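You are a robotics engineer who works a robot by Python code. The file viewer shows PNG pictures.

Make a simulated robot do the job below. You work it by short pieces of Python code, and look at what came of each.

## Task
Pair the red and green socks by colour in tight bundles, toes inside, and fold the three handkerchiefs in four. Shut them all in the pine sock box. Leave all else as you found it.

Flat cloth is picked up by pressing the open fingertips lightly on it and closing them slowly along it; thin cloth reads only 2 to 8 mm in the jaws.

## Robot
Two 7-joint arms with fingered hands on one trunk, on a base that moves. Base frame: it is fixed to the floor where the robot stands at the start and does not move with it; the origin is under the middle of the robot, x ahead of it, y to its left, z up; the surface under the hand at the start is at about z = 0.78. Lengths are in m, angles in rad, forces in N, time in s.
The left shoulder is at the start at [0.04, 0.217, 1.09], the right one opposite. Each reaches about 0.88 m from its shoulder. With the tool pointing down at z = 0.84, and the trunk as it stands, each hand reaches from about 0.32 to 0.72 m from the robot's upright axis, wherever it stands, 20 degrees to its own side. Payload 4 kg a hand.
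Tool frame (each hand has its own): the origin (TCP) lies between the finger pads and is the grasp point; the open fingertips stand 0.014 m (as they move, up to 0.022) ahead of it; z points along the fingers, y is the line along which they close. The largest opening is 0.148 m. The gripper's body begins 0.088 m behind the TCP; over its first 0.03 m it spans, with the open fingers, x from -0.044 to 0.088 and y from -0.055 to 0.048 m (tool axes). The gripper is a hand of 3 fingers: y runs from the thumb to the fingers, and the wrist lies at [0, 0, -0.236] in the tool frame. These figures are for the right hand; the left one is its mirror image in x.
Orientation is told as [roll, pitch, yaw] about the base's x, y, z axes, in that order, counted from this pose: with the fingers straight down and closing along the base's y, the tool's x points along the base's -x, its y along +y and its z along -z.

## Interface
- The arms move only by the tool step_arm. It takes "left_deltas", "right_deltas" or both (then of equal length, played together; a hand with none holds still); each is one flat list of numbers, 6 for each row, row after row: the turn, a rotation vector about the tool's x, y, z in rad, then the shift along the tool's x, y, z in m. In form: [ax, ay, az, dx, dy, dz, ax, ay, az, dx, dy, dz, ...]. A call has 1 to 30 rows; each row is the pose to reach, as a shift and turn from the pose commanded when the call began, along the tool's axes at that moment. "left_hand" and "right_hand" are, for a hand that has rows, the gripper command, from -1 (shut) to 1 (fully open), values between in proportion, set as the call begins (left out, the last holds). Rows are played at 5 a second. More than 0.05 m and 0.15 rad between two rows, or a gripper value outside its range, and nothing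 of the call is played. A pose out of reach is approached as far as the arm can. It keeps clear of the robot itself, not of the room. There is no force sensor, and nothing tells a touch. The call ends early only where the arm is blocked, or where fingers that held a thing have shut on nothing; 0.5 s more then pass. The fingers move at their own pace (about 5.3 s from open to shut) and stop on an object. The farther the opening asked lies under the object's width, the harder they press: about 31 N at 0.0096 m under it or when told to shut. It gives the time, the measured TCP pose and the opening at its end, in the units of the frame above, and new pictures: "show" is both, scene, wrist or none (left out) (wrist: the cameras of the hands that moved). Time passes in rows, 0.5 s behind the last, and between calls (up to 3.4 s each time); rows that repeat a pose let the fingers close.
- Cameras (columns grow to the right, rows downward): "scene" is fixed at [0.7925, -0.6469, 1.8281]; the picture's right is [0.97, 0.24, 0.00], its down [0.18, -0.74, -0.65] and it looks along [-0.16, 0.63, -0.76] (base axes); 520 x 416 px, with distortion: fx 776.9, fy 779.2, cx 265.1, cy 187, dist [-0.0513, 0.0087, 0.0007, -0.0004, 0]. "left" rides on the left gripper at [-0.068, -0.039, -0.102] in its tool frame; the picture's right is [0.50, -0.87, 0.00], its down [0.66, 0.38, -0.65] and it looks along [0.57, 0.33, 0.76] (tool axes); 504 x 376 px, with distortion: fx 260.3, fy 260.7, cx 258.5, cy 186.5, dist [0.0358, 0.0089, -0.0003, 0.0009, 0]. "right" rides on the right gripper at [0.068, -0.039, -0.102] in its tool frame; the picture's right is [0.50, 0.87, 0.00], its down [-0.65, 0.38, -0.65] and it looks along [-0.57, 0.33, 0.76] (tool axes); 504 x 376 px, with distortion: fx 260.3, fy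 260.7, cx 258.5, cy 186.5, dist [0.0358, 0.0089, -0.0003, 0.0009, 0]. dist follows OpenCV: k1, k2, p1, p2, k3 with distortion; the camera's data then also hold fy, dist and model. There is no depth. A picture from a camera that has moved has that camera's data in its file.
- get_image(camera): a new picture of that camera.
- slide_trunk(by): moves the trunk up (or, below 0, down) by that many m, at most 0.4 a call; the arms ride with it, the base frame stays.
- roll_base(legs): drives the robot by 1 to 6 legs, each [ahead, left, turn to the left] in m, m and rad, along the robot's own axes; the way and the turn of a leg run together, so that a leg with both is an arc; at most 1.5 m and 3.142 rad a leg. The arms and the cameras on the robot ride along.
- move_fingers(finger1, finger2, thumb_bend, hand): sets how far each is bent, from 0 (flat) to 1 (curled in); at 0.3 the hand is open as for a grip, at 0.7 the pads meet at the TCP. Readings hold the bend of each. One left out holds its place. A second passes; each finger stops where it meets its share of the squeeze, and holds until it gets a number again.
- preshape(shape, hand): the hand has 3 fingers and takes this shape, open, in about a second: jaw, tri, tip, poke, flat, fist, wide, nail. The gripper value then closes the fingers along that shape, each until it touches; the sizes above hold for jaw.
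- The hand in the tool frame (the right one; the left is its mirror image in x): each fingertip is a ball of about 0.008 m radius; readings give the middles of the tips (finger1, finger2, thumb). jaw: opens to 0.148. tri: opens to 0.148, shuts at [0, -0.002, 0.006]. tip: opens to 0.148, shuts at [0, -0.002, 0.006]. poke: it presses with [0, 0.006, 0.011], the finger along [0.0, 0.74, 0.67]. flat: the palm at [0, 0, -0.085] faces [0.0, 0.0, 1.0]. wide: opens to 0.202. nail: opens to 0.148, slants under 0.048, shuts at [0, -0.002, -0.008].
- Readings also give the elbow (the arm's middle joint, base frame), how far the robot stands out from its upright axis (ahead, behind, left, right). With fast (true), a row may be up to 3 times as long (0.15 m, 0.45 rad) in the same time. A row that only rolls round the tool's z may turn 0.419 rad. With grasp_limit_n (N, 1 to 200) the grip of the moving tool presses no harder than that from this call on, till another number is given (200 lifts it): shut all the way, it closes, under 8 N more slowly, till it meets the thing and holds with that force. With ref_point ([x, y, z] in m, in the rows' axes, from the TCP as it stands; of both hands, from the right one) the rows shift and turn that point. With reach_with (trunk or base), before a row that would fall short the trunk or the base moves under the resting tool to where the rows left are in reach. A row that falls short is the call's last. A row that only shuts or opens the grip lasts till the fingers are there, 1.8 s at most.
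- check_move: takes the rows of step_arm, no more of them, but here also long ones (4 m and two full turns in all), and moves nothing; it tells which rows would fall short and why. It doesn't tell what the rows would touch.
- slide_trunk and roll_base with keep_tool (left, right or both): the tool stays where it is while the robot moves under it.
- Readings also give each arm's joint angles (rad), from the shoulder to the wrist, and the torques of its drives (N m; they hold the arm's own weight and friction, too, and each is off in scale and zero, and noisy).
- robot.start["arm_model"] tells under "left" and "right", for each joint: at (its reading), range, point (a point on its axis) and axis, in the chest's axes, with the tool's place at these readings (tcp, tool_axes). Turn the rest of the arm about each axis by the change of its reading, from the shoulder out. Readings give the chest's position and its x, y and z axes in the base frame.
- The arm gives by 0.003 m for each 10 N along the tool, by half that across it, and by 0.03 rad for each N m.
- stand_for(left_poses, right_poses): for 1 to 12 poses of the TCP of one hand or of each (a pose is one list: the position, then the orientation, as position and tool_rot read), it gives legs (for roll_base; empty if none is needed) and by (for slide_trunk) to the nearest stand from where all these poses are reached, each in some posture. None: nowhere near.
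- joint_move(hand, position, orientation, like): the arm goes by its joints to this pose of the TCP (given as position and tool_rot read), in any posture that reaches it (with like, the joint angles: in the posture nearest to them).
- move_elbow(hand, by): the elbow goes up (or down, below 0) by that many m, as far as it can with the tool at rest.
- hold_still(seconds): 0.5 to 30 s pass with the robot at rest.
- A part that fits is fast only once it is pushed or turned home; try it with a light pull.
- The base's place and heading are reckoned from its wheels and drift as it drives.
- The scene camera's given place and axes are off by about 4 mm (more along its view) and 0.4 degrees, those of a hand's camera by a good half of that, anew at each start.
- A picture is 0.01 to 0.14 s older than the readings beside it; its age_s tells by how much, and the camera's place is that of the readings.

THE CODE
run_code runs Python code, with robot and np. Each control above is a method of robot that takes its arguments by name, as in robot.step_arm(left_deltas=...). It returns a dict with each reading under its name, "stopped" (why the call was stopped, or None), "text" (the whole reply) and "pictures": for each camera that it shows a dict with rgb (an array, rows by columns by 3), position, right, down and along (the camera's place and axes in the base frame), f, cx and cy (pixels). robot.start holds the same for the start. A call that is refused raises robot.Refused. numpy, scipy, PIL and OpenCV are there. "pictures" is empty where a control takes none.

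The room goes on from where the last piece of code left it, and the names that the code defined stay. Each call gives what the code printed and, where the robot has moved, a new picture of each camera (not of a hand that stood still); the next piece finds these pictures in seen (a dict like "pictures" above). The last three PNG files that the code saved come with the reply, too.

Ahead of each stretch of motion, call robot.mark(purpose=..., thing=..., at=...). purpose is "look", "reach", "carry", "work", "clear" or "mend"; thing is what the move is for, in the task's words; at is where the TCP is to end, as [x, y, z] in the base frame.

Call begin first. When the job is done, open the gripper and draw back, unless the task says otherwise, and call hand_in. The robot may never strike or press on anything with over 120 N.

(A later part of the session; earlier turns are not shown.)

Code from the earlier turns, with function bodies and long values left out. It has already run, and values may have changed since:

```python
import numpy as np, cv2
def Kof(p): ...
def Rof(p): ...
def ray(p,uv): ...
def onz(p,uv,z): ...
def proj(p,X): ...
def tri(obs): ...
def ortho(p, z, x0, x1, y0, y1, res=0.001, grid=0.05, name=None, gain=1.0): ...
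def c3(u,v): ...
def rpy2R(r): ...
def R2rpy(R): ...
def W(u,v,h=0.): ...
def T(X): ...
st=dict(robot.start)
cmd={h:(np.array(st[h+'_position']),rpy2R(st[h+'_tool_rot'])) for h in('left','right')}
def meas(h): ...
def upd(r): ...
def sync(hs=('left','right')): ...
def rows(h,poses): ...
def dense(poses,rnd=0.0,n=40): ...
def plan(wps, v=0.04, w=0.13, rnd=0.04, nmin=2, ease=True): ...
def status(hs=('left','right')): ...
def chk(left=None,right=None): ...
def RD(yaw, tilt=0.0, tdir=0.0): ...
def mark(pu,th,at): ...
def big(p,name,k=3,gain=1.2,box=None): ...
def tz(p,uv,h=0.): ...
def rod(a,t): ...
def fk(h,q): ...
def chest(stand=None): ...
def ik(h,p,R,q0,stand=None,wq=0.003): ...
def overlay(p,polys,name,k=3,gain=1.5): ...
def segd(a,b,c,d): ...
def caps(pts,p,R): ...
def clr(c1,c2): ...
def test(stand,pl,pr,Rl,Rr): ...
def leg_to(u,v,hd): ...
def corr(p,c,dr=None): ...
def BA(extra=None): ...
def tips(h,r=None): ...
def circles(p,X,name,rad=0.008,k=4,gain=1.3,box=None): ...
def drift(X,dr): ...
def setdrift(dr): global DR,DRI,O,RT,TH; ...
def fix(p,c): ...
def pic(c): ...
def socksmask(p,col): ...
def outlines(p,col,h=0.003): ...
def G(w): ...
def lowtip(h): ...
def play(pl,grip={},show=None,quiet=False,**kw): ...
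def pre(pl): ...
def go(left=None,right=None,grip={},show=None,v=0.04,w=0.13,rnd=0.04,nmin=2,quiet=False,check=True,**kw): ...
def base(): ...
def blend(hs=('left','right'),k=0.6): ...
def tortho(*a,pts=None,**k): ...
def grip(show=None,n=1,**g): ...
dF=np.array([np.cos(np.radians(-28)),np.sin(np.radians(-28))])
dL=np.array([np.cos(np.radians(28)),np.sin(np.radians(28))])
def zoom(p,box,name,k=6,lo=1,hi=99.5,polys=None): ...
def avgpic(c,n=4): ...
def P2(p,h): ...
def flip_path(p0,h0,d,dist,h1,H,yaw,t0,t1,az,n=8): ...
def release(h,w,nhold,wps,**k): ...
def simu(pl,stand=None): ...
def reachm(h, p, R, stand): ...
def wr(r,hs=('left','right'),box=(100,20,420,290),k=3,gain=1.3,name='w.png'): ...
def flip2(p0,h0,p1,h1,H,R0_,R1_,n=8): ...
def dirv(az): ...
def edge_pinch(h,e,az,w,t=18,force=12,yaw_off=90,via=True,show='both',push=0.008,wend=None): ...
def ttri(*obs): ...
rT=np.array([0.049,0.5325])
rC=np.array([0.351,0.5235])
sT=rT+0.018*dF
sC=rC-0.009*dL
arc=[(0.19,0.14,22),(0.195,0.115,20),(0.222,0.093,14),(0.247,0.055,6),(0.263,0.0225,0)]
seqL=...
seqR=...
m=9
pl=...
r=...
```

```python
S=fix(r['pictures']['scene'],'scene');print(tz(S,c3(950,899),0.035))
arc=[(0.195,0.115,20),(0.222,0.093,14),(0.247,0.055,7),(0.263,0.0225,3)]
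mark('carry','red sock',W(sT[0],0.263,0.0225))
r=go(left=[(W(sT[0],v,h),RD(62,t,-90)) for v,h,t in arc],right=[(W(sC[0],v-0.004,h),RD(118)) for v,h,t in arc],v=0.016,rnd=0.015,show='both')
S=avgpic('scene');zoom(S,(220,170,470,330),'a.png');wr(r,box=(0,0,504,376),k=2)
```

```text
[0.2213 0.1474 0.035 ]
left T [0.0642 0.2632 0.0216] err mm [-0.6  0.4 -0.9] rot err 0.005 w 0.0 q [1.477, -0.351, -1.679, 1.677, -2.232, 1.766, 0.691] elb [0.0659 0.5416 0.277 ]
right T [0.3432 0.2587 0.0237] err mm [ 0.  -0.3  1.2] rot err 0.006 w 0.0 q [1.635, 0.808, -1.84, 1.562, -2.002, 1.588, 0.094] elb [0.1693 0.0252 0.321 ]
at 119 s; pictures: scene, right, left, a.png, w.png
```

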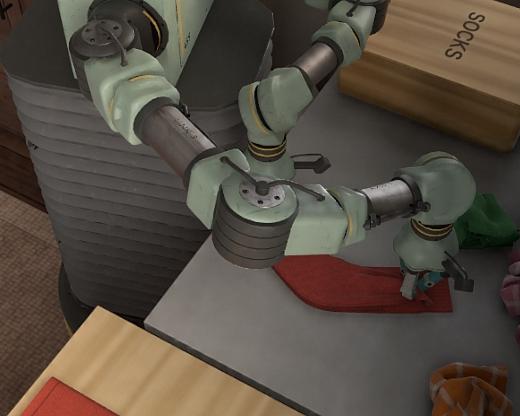

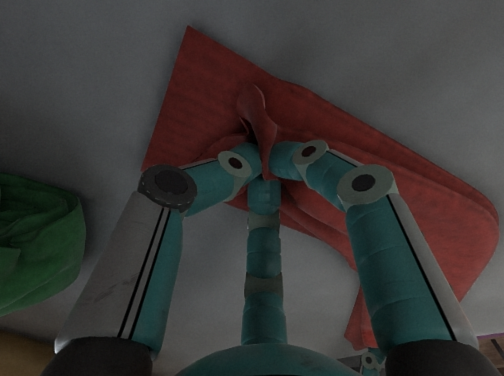

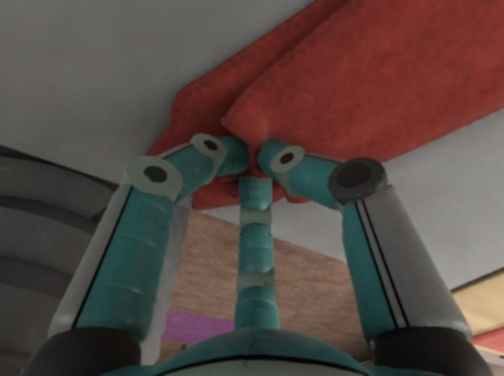

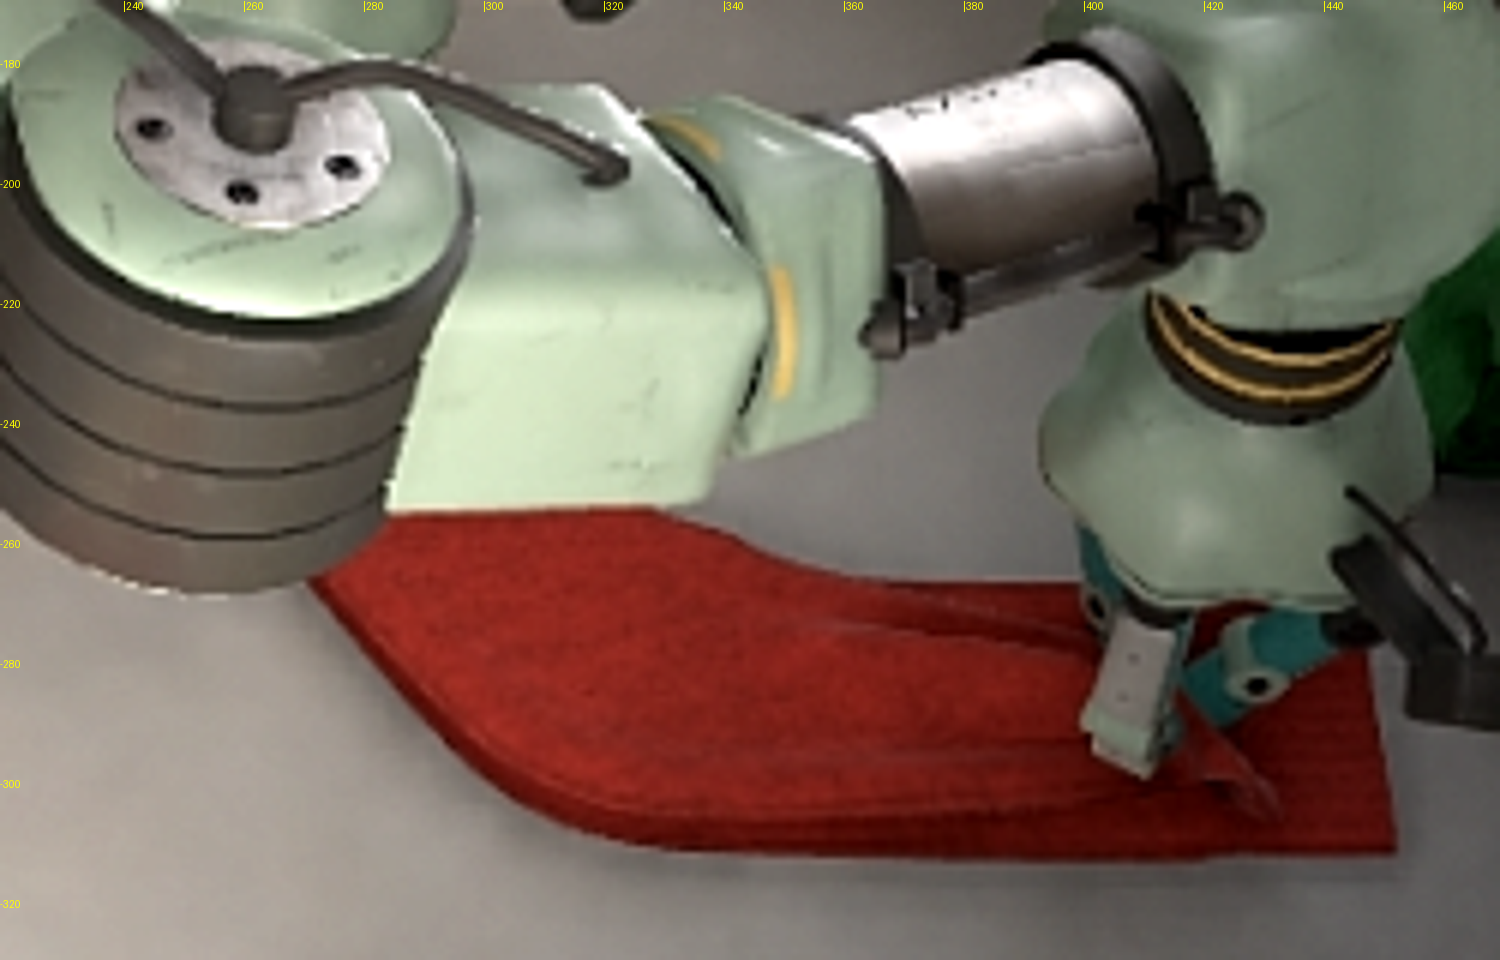

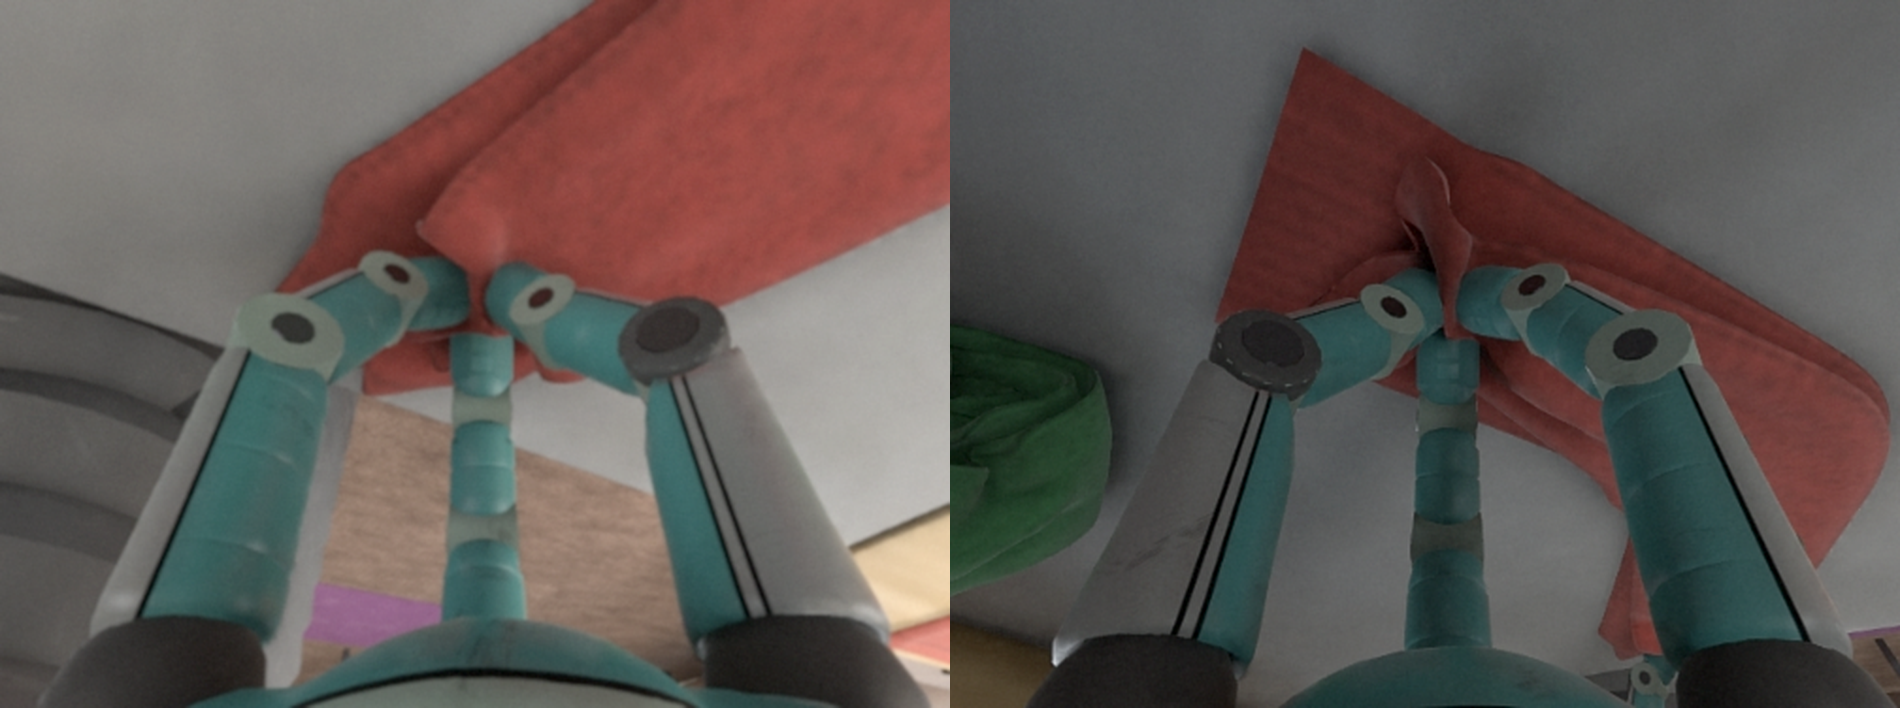

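```python
mark('clear','red sock',W(rT[0],rT[1]-0.26,0.1))
pl=plan({'left':[(W(rT[0]+0.002,rT[1]-0.26,0.0215),RD(62,3,-90))],'right':[(W(rC[0],rC[1]-0.26,0.0215),RD(118))]},nmin=8,ease=False)
print(pre(pl))
r=play(pl,grip={'left':G(0.044),'right':G(0.044)})
z0=st['chest position'][2]
r=upd(robot.slide_trunk(by=0.08))
for h in cmd: cmd[h]=(cmd[h][0]+[0,0,st['chest position'][2]-z0],cmd[h][1])
status();blend()
PL=avgpic('left');PR=avgpic('right');zoom(PL,(60,0,440,300),'a.png',k=4);zoom(PR,(60,0,440,300),'b.png',k=4)
tortho(PL,0.006,-0.02,0.2,0.14,0.36,res=0.0003,grid=0.02,name='c.png',gain=1.3)
```

```text
True
left T [0.0501 0.2725 0.0207] err mm [-0.9  0.2 -0.8] rot err 0.006 w 0.044 q [1.473, -0.33, -1.682, 1.752, -2.248, 1.773, 0.742] elb [0.0669 0.5492 0.275 ]
right T [0.351  0.2631 0.0223] err mm [-0.1 -0.3  0.8] rot err 0.004 w 0.045 q [1.63, 0.785, -1.836, 1.52, -1.995, 1.587, 0.075] elb [0.1725 0.0323 0.32  ]
left T [0.051  0.2726 0.0985] err mm [ 0.   0.1 -2.9] rot err 0.005 w 0.044 q [1.463, -0.33, -1.681, 1.749, -2.262, 1.782, 0.735] elb [0.0659 0.5489 0.352 ]
right T [0.3515 0.2629 0.1004] err mm [ 0.3 -0.7 -1. ] rot err 0.004 w 0.0447 q [1.62, 0.789, -1.826, 1.524, -2.005, 1.592, 0.073] elb [0.1718 0.0311 0.397 ]
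at 123 s; pictures: scene, right, left, a.png, b.png, c.png
```

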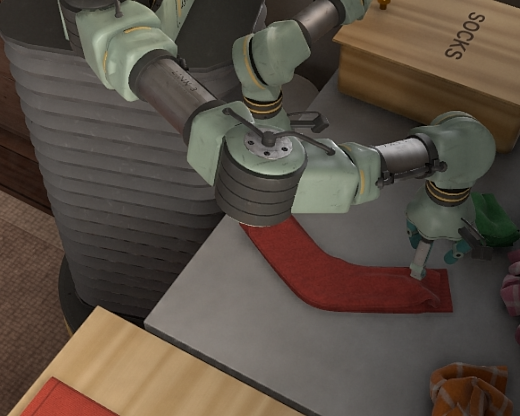

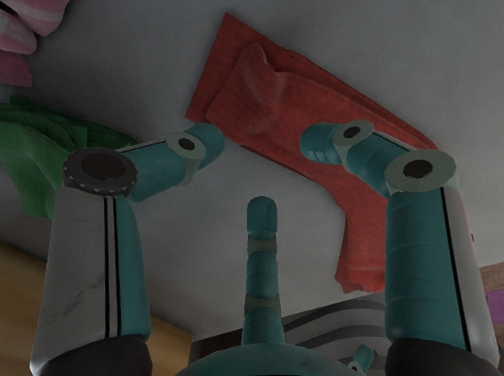

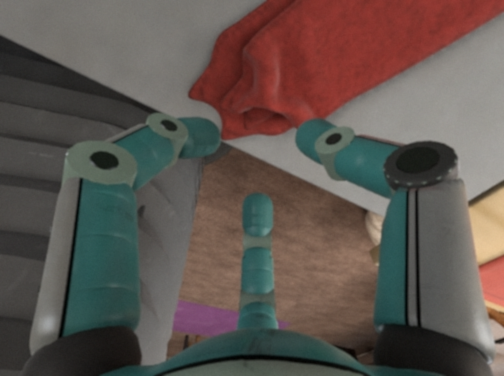

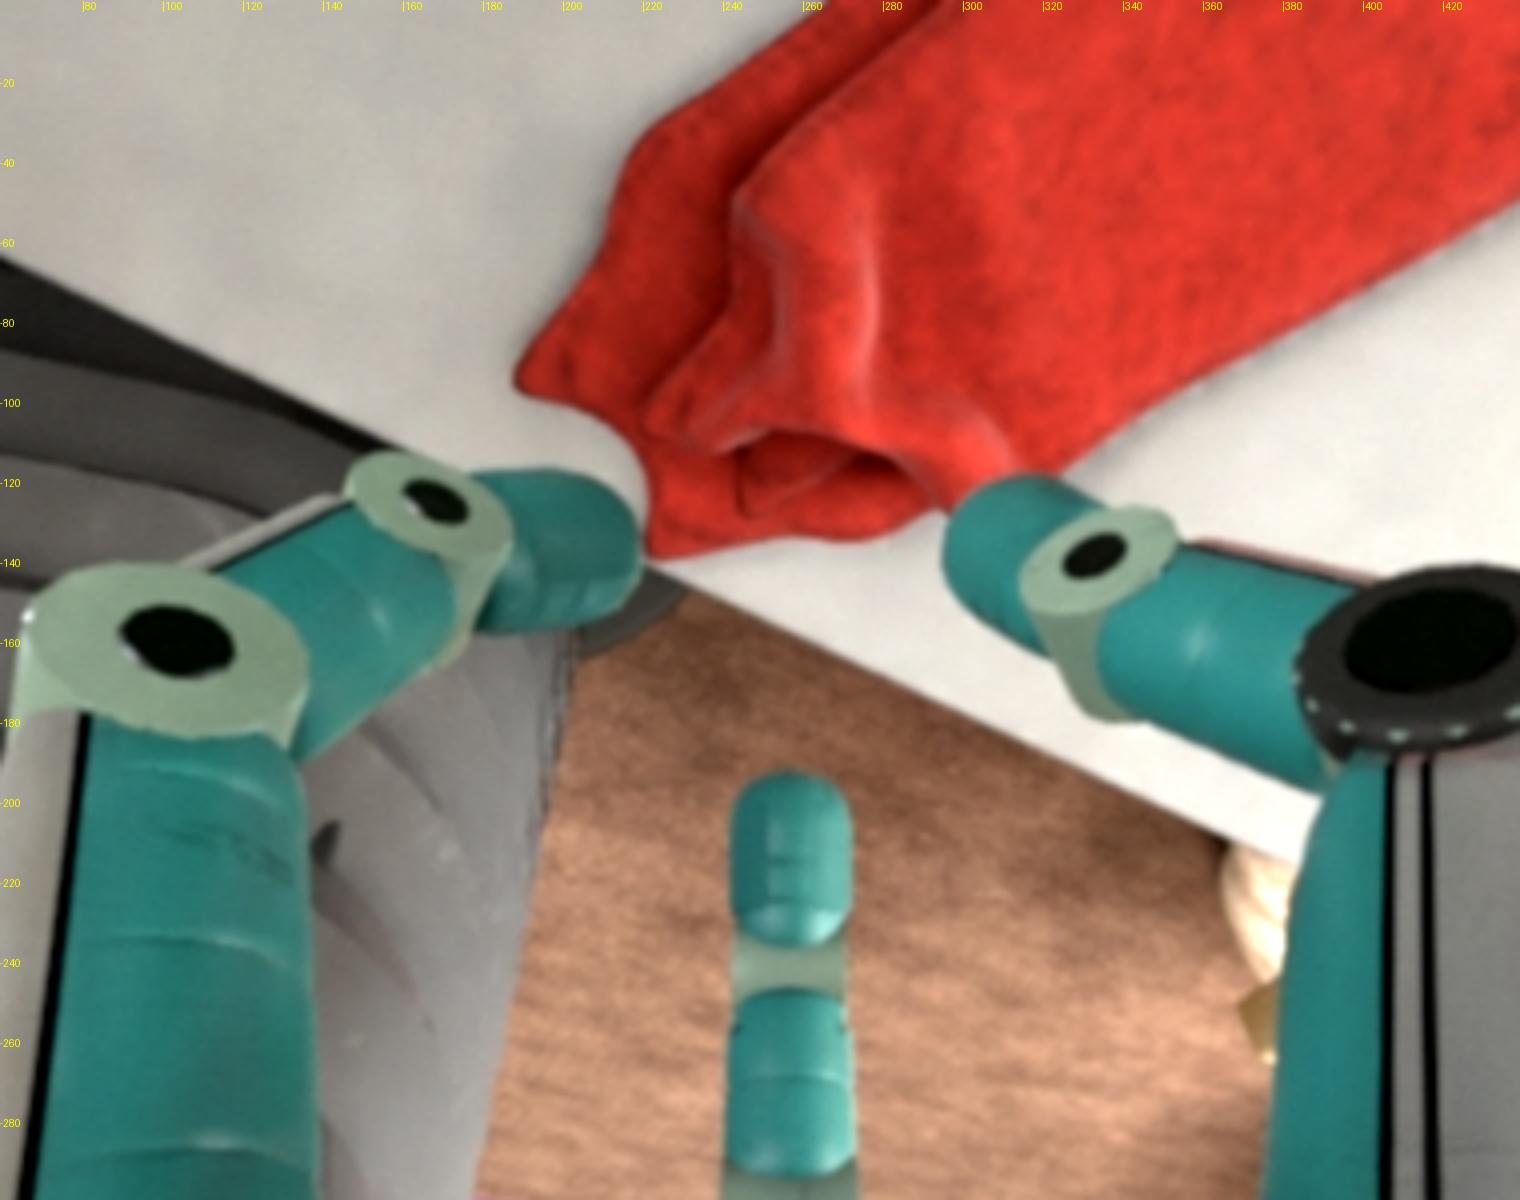

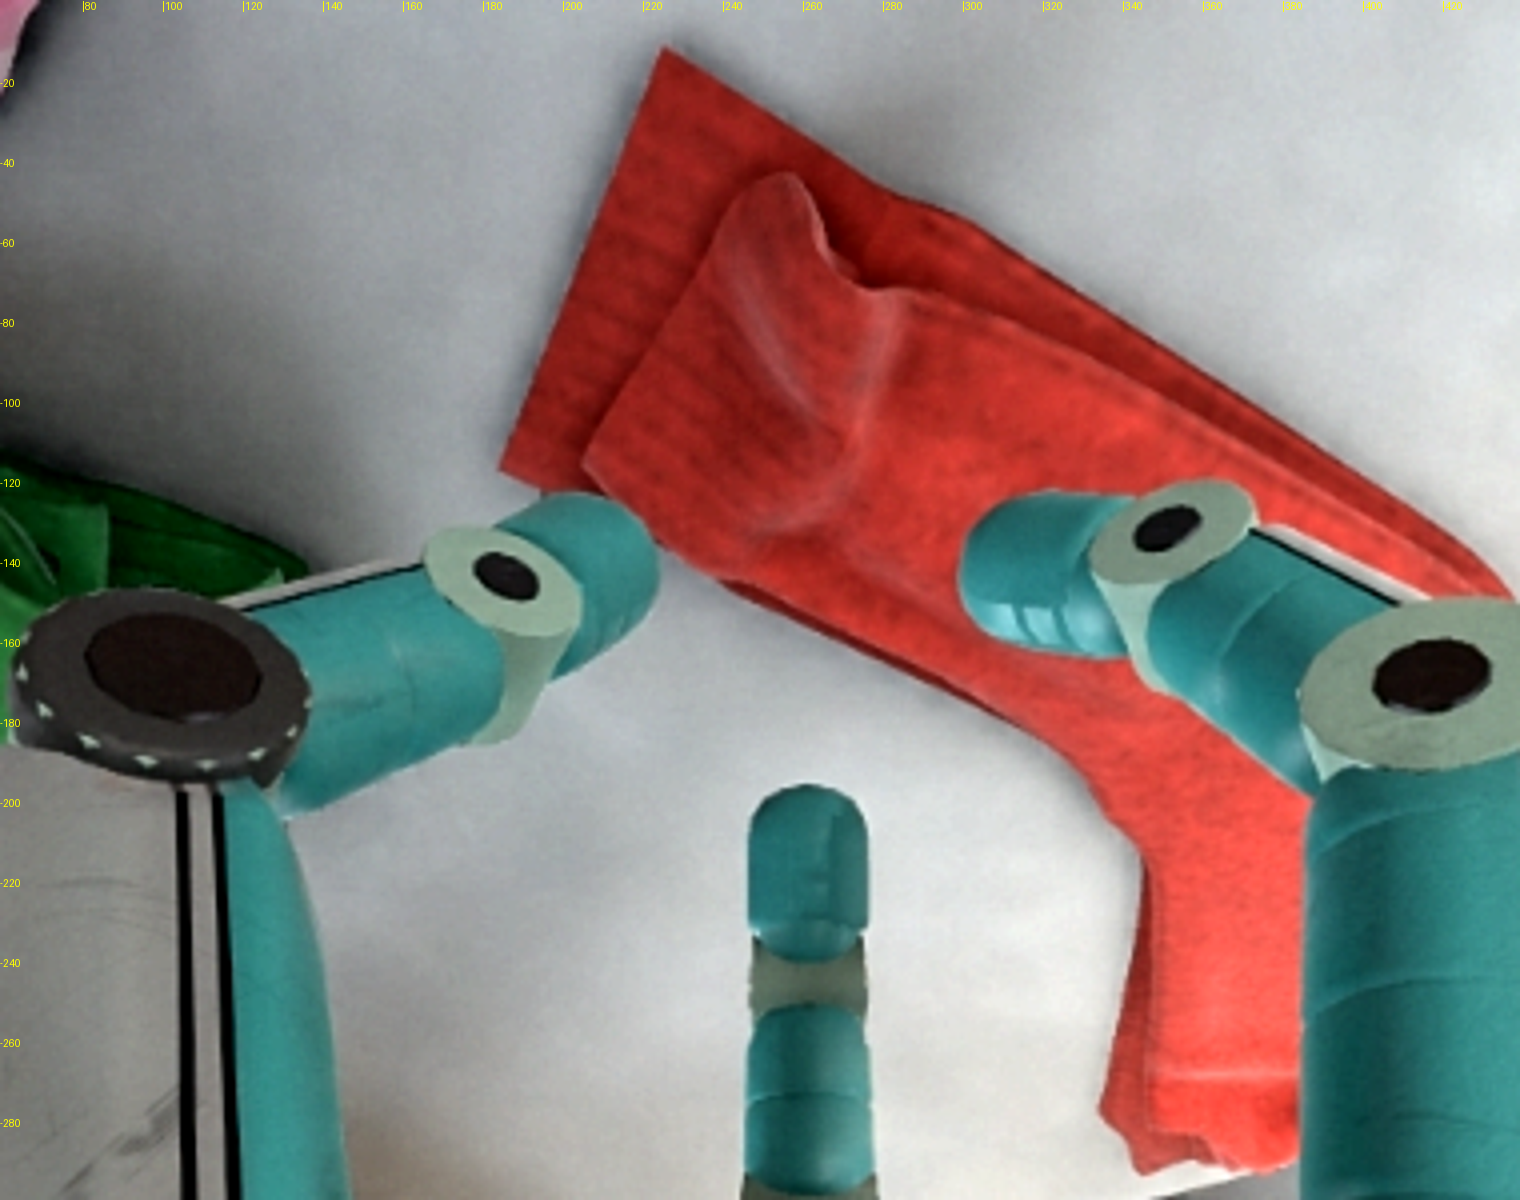

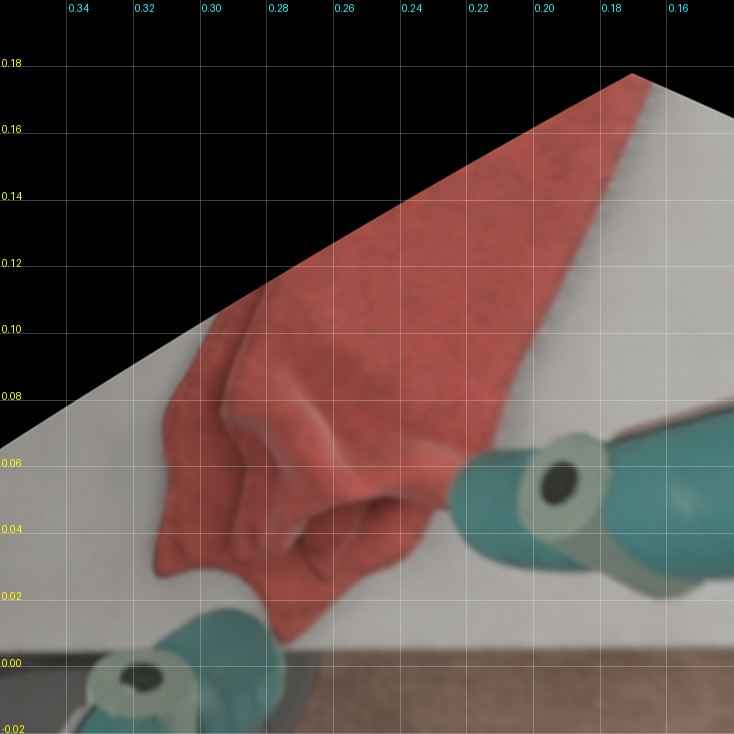

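```python
setdrift(DR+[-0.002,0.0005,0])
a0=np.array([0.052,0.270]);a1=a0+0.018*dF
wl=[(W(0.06,0.42,0.15),RD(70)),(W(0.10,0.53,0.19),RD(85)),(W(0.11,0.55,0.2),RD(90)),(W(0.11,0.55,0.2),RD(90))]
wr_=[(W(0.24,0.25,0.10),RD(97)),(P2(a0+[0.02,0],0.075),RD(64)),(P2(a0,0.04),RD(62)),(P2(a0,0.016),RD(62))]
pl=plan({'left':wl,'right':wr_},v=0.028,w=0.1,rnd=0.03);print(len(pl['left']),pre(pl));simu(pl)
```

```text
right hand would fall short: row 14 (row 14: joint 4 at its end (1 is at the shoulder); short by 0.01 m and 0.017 rad; no clear posture reaches the last pose from here; it does with the base 0.0 m ahead and 0.1 to the left; it does with the tool turned by [0.367, 0.384, 0.0] rad about the base axes; with reach_with the robot looks for a place from which the rows are in reach)
16 False
[(0, 0, 68), (0, 0, 85), (0, 0, 110), (0, 0, 133), (0, 0, 138), (0, 0, 136), (0, 0, 131), (0, 0, 122), (0, 0, 118), (0, 0, 119), (0, 0, 126), (0, 4, 136), (0, 15, 145), (0, 18, 159), (0, 14, 167), (0, 11, 171)]
{'left': array([ 1.6912,  0.3875, -1.5473,  2.0005, -2.0845,  1.9451,  0.6746]), 'right': array([ 1.1452,  0.8704, -1.6942,  2.4733, -2.6404,  1.8255,  1.855 ])}
at 123 s; pictures: scene
```

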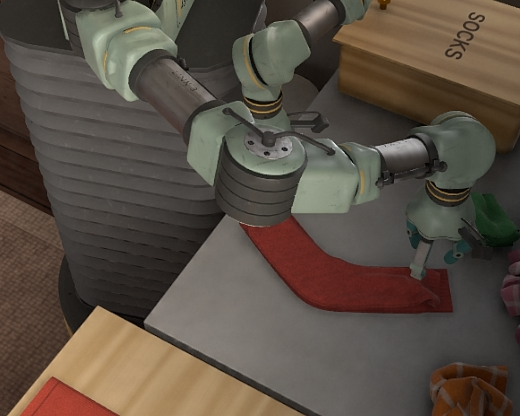

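```python
def trunk(by,keep=None):
    z0=st['chest position'][2]
    r=upd(robot.slide_trunk(by=by,**({'keep_tool':keep} if keep else {})))
    for h in cmd:
        if keep not in(h,'both'): cmd[h]=(cmd[h][0]+[0,0,st['chest position'][2]-z0],cmd[h][1])
    status();blend(k=0.7)
mark('reach','red socks, toes',P2(a0,0.016))
trunk(0.07,keep='right')
wl=[(W(0.06,0.42,0.19),RD(70)),(W(0.10,0.53,0.2),RD(85)),(W(0.11,0.55,0.2),RD(90)),(W(0.11,0.55,0.2),RD(90))]
wr_=[(W(0.24,0.25,0.085),RD(97)),(P2(a0+[0.025,0],0.06),RD(64)),(P2(a0,0.04),RD(62)),(P2(a0,0.016),RD(62))]
r=go(left=wl,right=wr_,v=0.028,w=0.1,rnd=0.03,grip={'right':G(0.05)},show='both');print(lowtip('right'))
zoom(avgpic('right'),(60,0,440,300),'a.png',k=4)
```

```text
left T [0.0483 0.2727 0.1685] err mm [-0.6  0.4 -0.5] rot err 0.002 w 0.044 q [1.464, -0.333, -1.681, 1.751, -2.26, 1.782, 0.74] elb [0.0641 0.5479 0.421 ]
right T [0.3493 0.263  0.1002] err mm [ 0.1 -0.1 -0.6] rot err 0.002 w 0.0447 q [1.478, 0.761, -1.822, 1.461, -2.033, 1.459, 0.113] elb [0.1714 0.0398 0.427 ]
left T [0.1085 0.5499 0.2024] err mm [-1.4  0.3  2.4] rot err 0.004 w 0.044 q [1.562, 0.379, -1.634, 2.026, -2.206, 1.852, 0.759] elb [0.0029 0.7956 0.457 ]
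right T [0.051  0.2703 0.0187] err mm [-0.8  0.5  2.7] rot err 0.005 w 0.0495 q [1.028, 0.852, -1.841, 2.382, -2.845, 1.674, 1.941] elb [ 0.1198 -0.0019  0.32  ]
[0.0043 0.0047 0.0055]
at 130 s; pictures: scene, right, left, a.png
```

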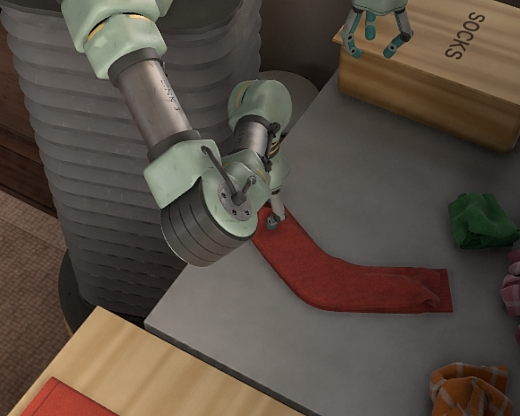

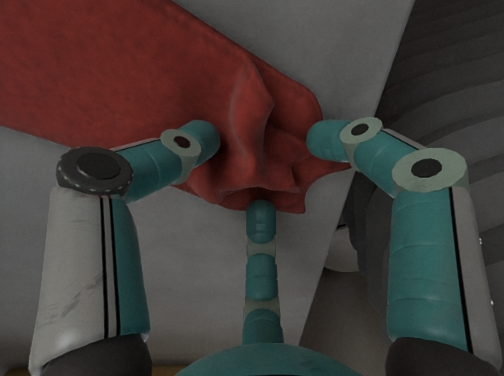

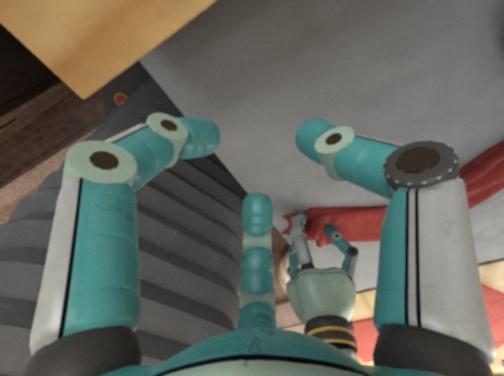

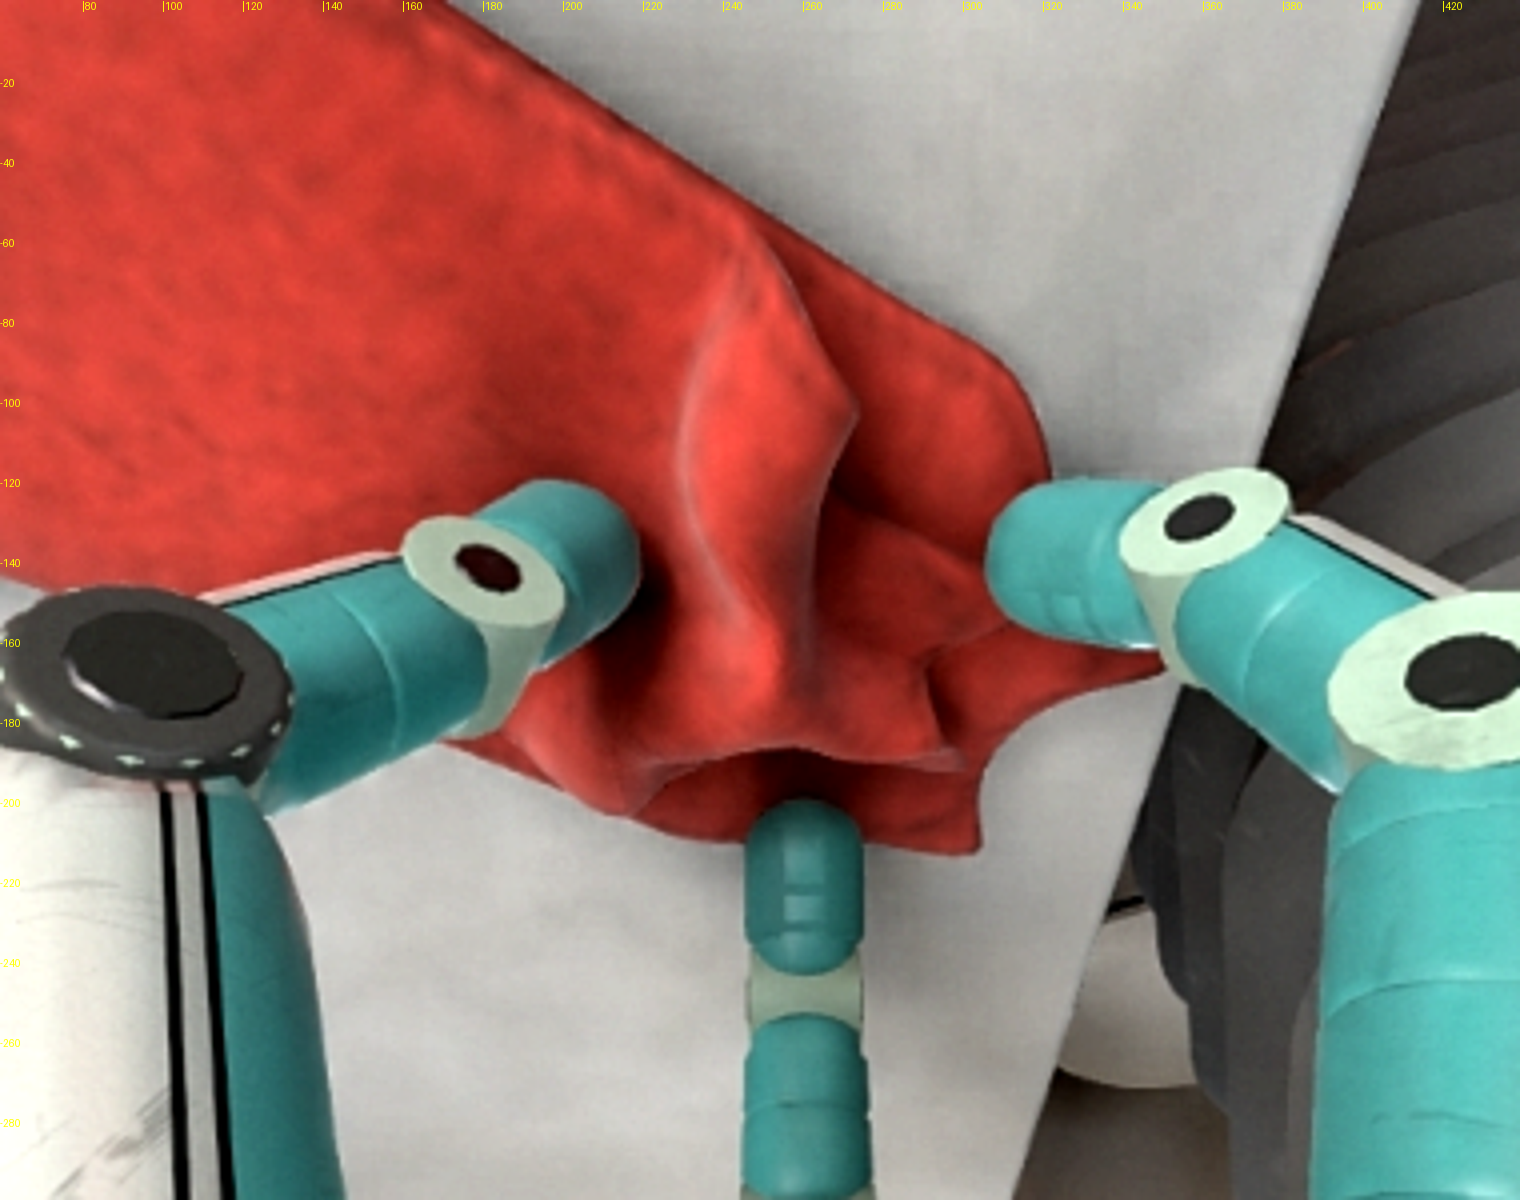

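```python
pl={'right':[(P2(a0+(a1-a0)*s,0.0158),RD(62)) for s in np.linspace(0.1,1,10)]}
r=play(pl,grip={'right':-1},grasp_limit_n=25,show='wrist');print(st['right_fingertips'])
zoom(r['pictures']['right'],(60,0,440,300),'a.png',k=3)
if st['right_gripper_width']>0.003:
    wp=flip_path(a1,0.0175,dF,0.108,0.03,0.046,62,0,-30,-28)
    mark('work','red socks, roll from the toes',wp[-1][0])
    r=go(right=wp,v=0.016,w=0.07,rnd=0,show='both')
    zoom(avgpic('right'),(60,0,440,300),'b.png',k=3);zoom(avgpic('left'),(260,130,420,270),'c.png',k=6)
```

```text
right T [0.0669 0.263  0.019 ] err mm [-0.5  1.7  3.2] rot err 0.003 w 0.0063 q [1.038, 0.89, -1.819, 2.349, -2.793, 1.628, 1.888] elb [ 0.1168 -0.0132  0.327 ]
[[0.0078, 0.0053, 0.0054], [-0.0077, 0.0057, 0.0056], [-0.0003, -0.0108, 0.0048]]
right T [0.1622 0.2111 0.0314] err mm [-0.9  0.5  1.4] rot err 0.005 w 0.0065 q [1.066, 1.035, -1.599, 1.669, -1.756, 1.45, 0.871] elb [ 0.0992 -0.0535  0.359 ]
at 135 s; pictures: scene, right, a.png, b.png, c.png
```

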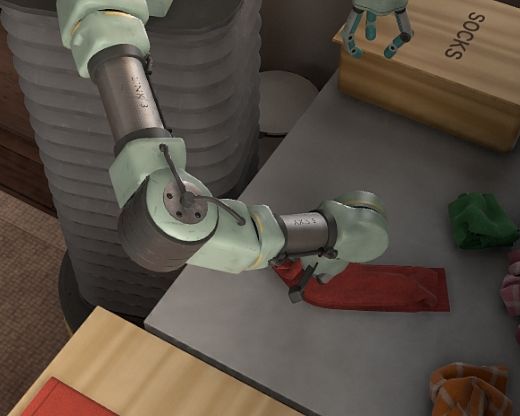

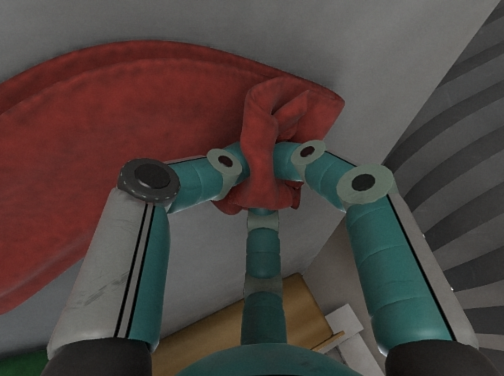

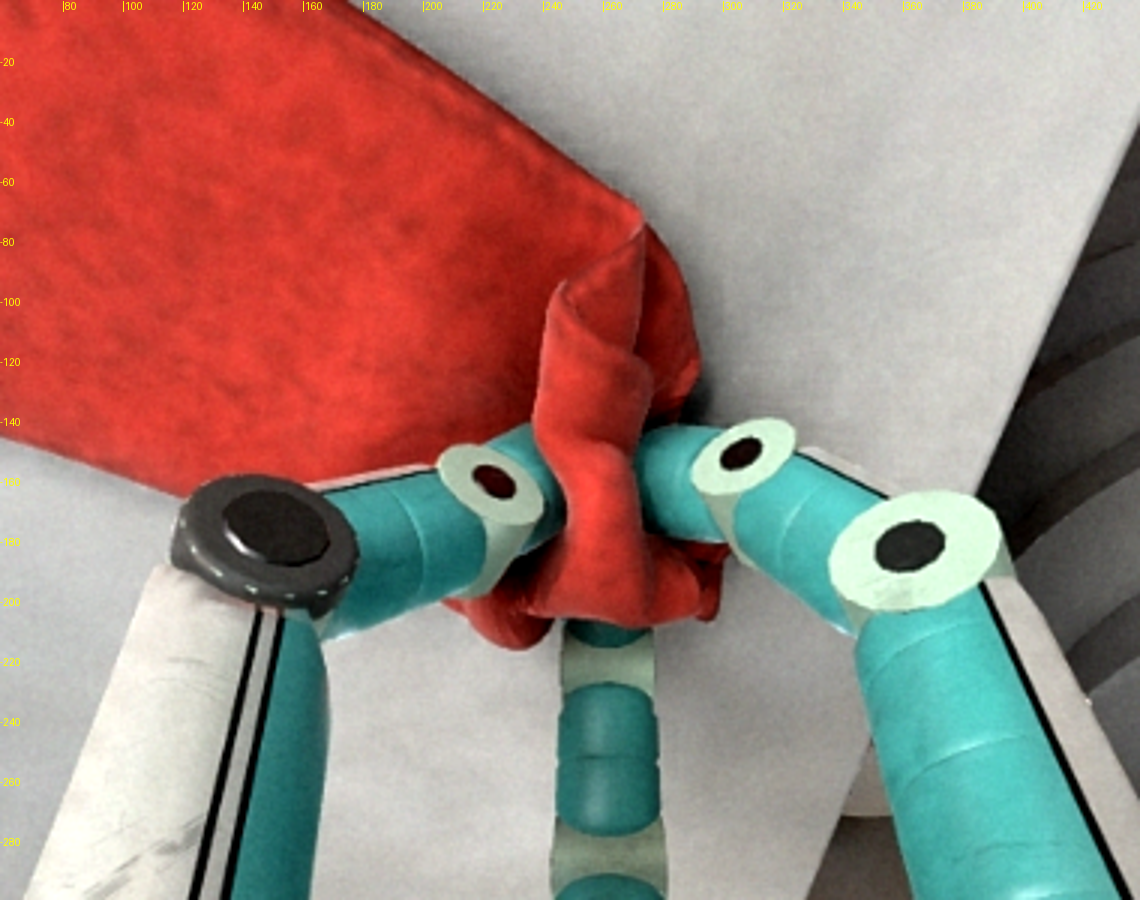

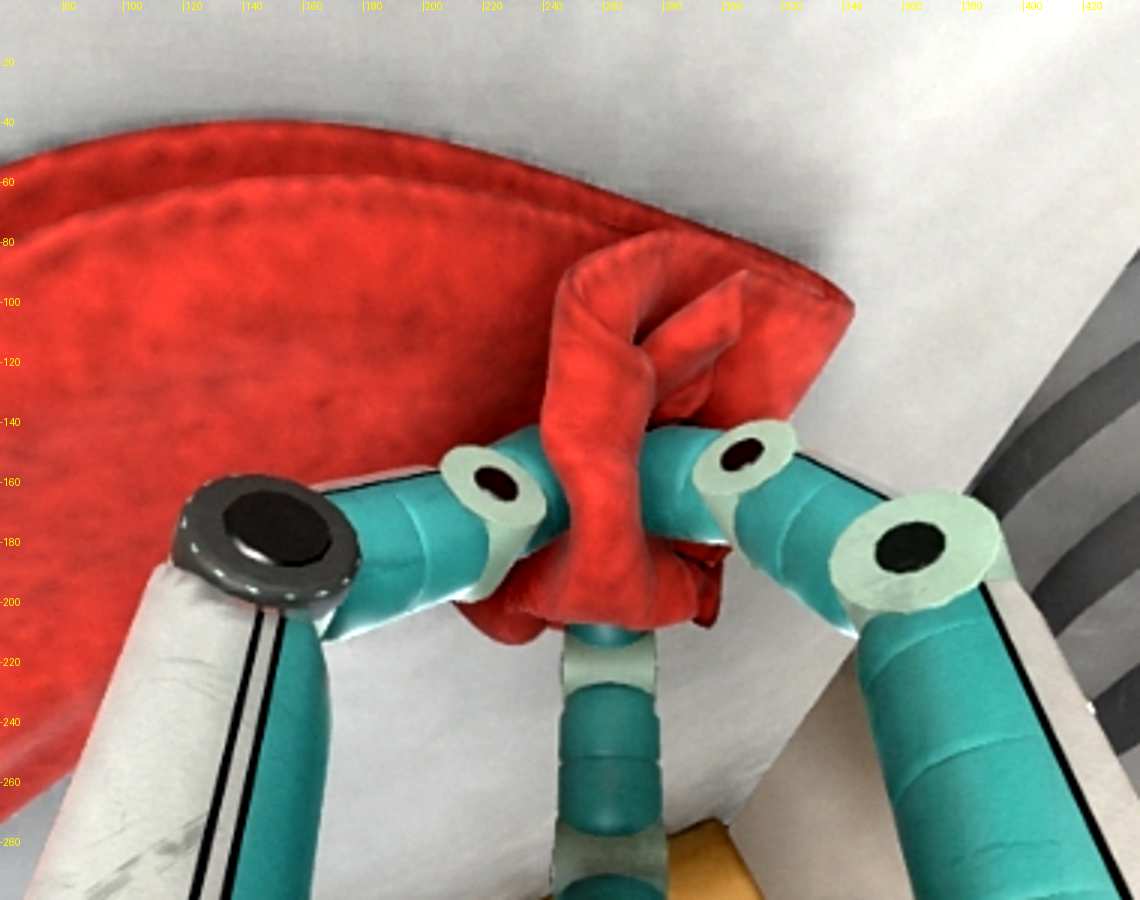

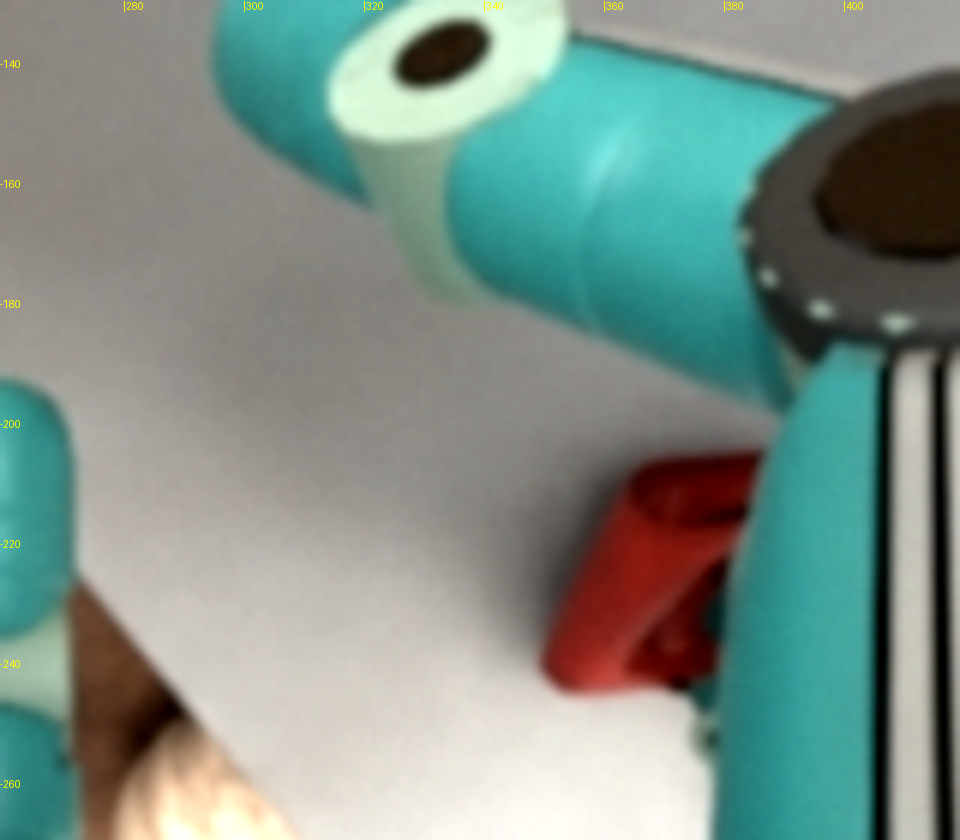

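```python
p,R=cmd['right']
mark('reach','red socks, roll from the toes',W(0.12,0.235,0.08))
r=release('right',0.05,4,[(p-R[:,2]*0.035,R),(W(0.12,0.235,0.08),RD(62,4,-28))],show='both')
PL=avgpic('left');zoom(PL,(260,130,420,270),'a.png',k=6);PR=avgpic('right');zoom(PR,(60,0,440,300),'b.png',k=4)
tortho(PR,0.012,0.05,0.27,0.11,0.33,res=0.0003,grid=0.02,name='c.png',gain=1.6)
```

```text
right T [0.1195 0.2359 0.0813] err mm [-0.3  1.   1.3] rot err 0.005 w 0.05 q [1.234, 1.007, -1.782, 2.389, -2.642, 1.684, 1.749] elb [ 0.1168 -0.0423  0.383 ]
at 139 s; pictures: scene, right, a.png, b.png, c.png
```

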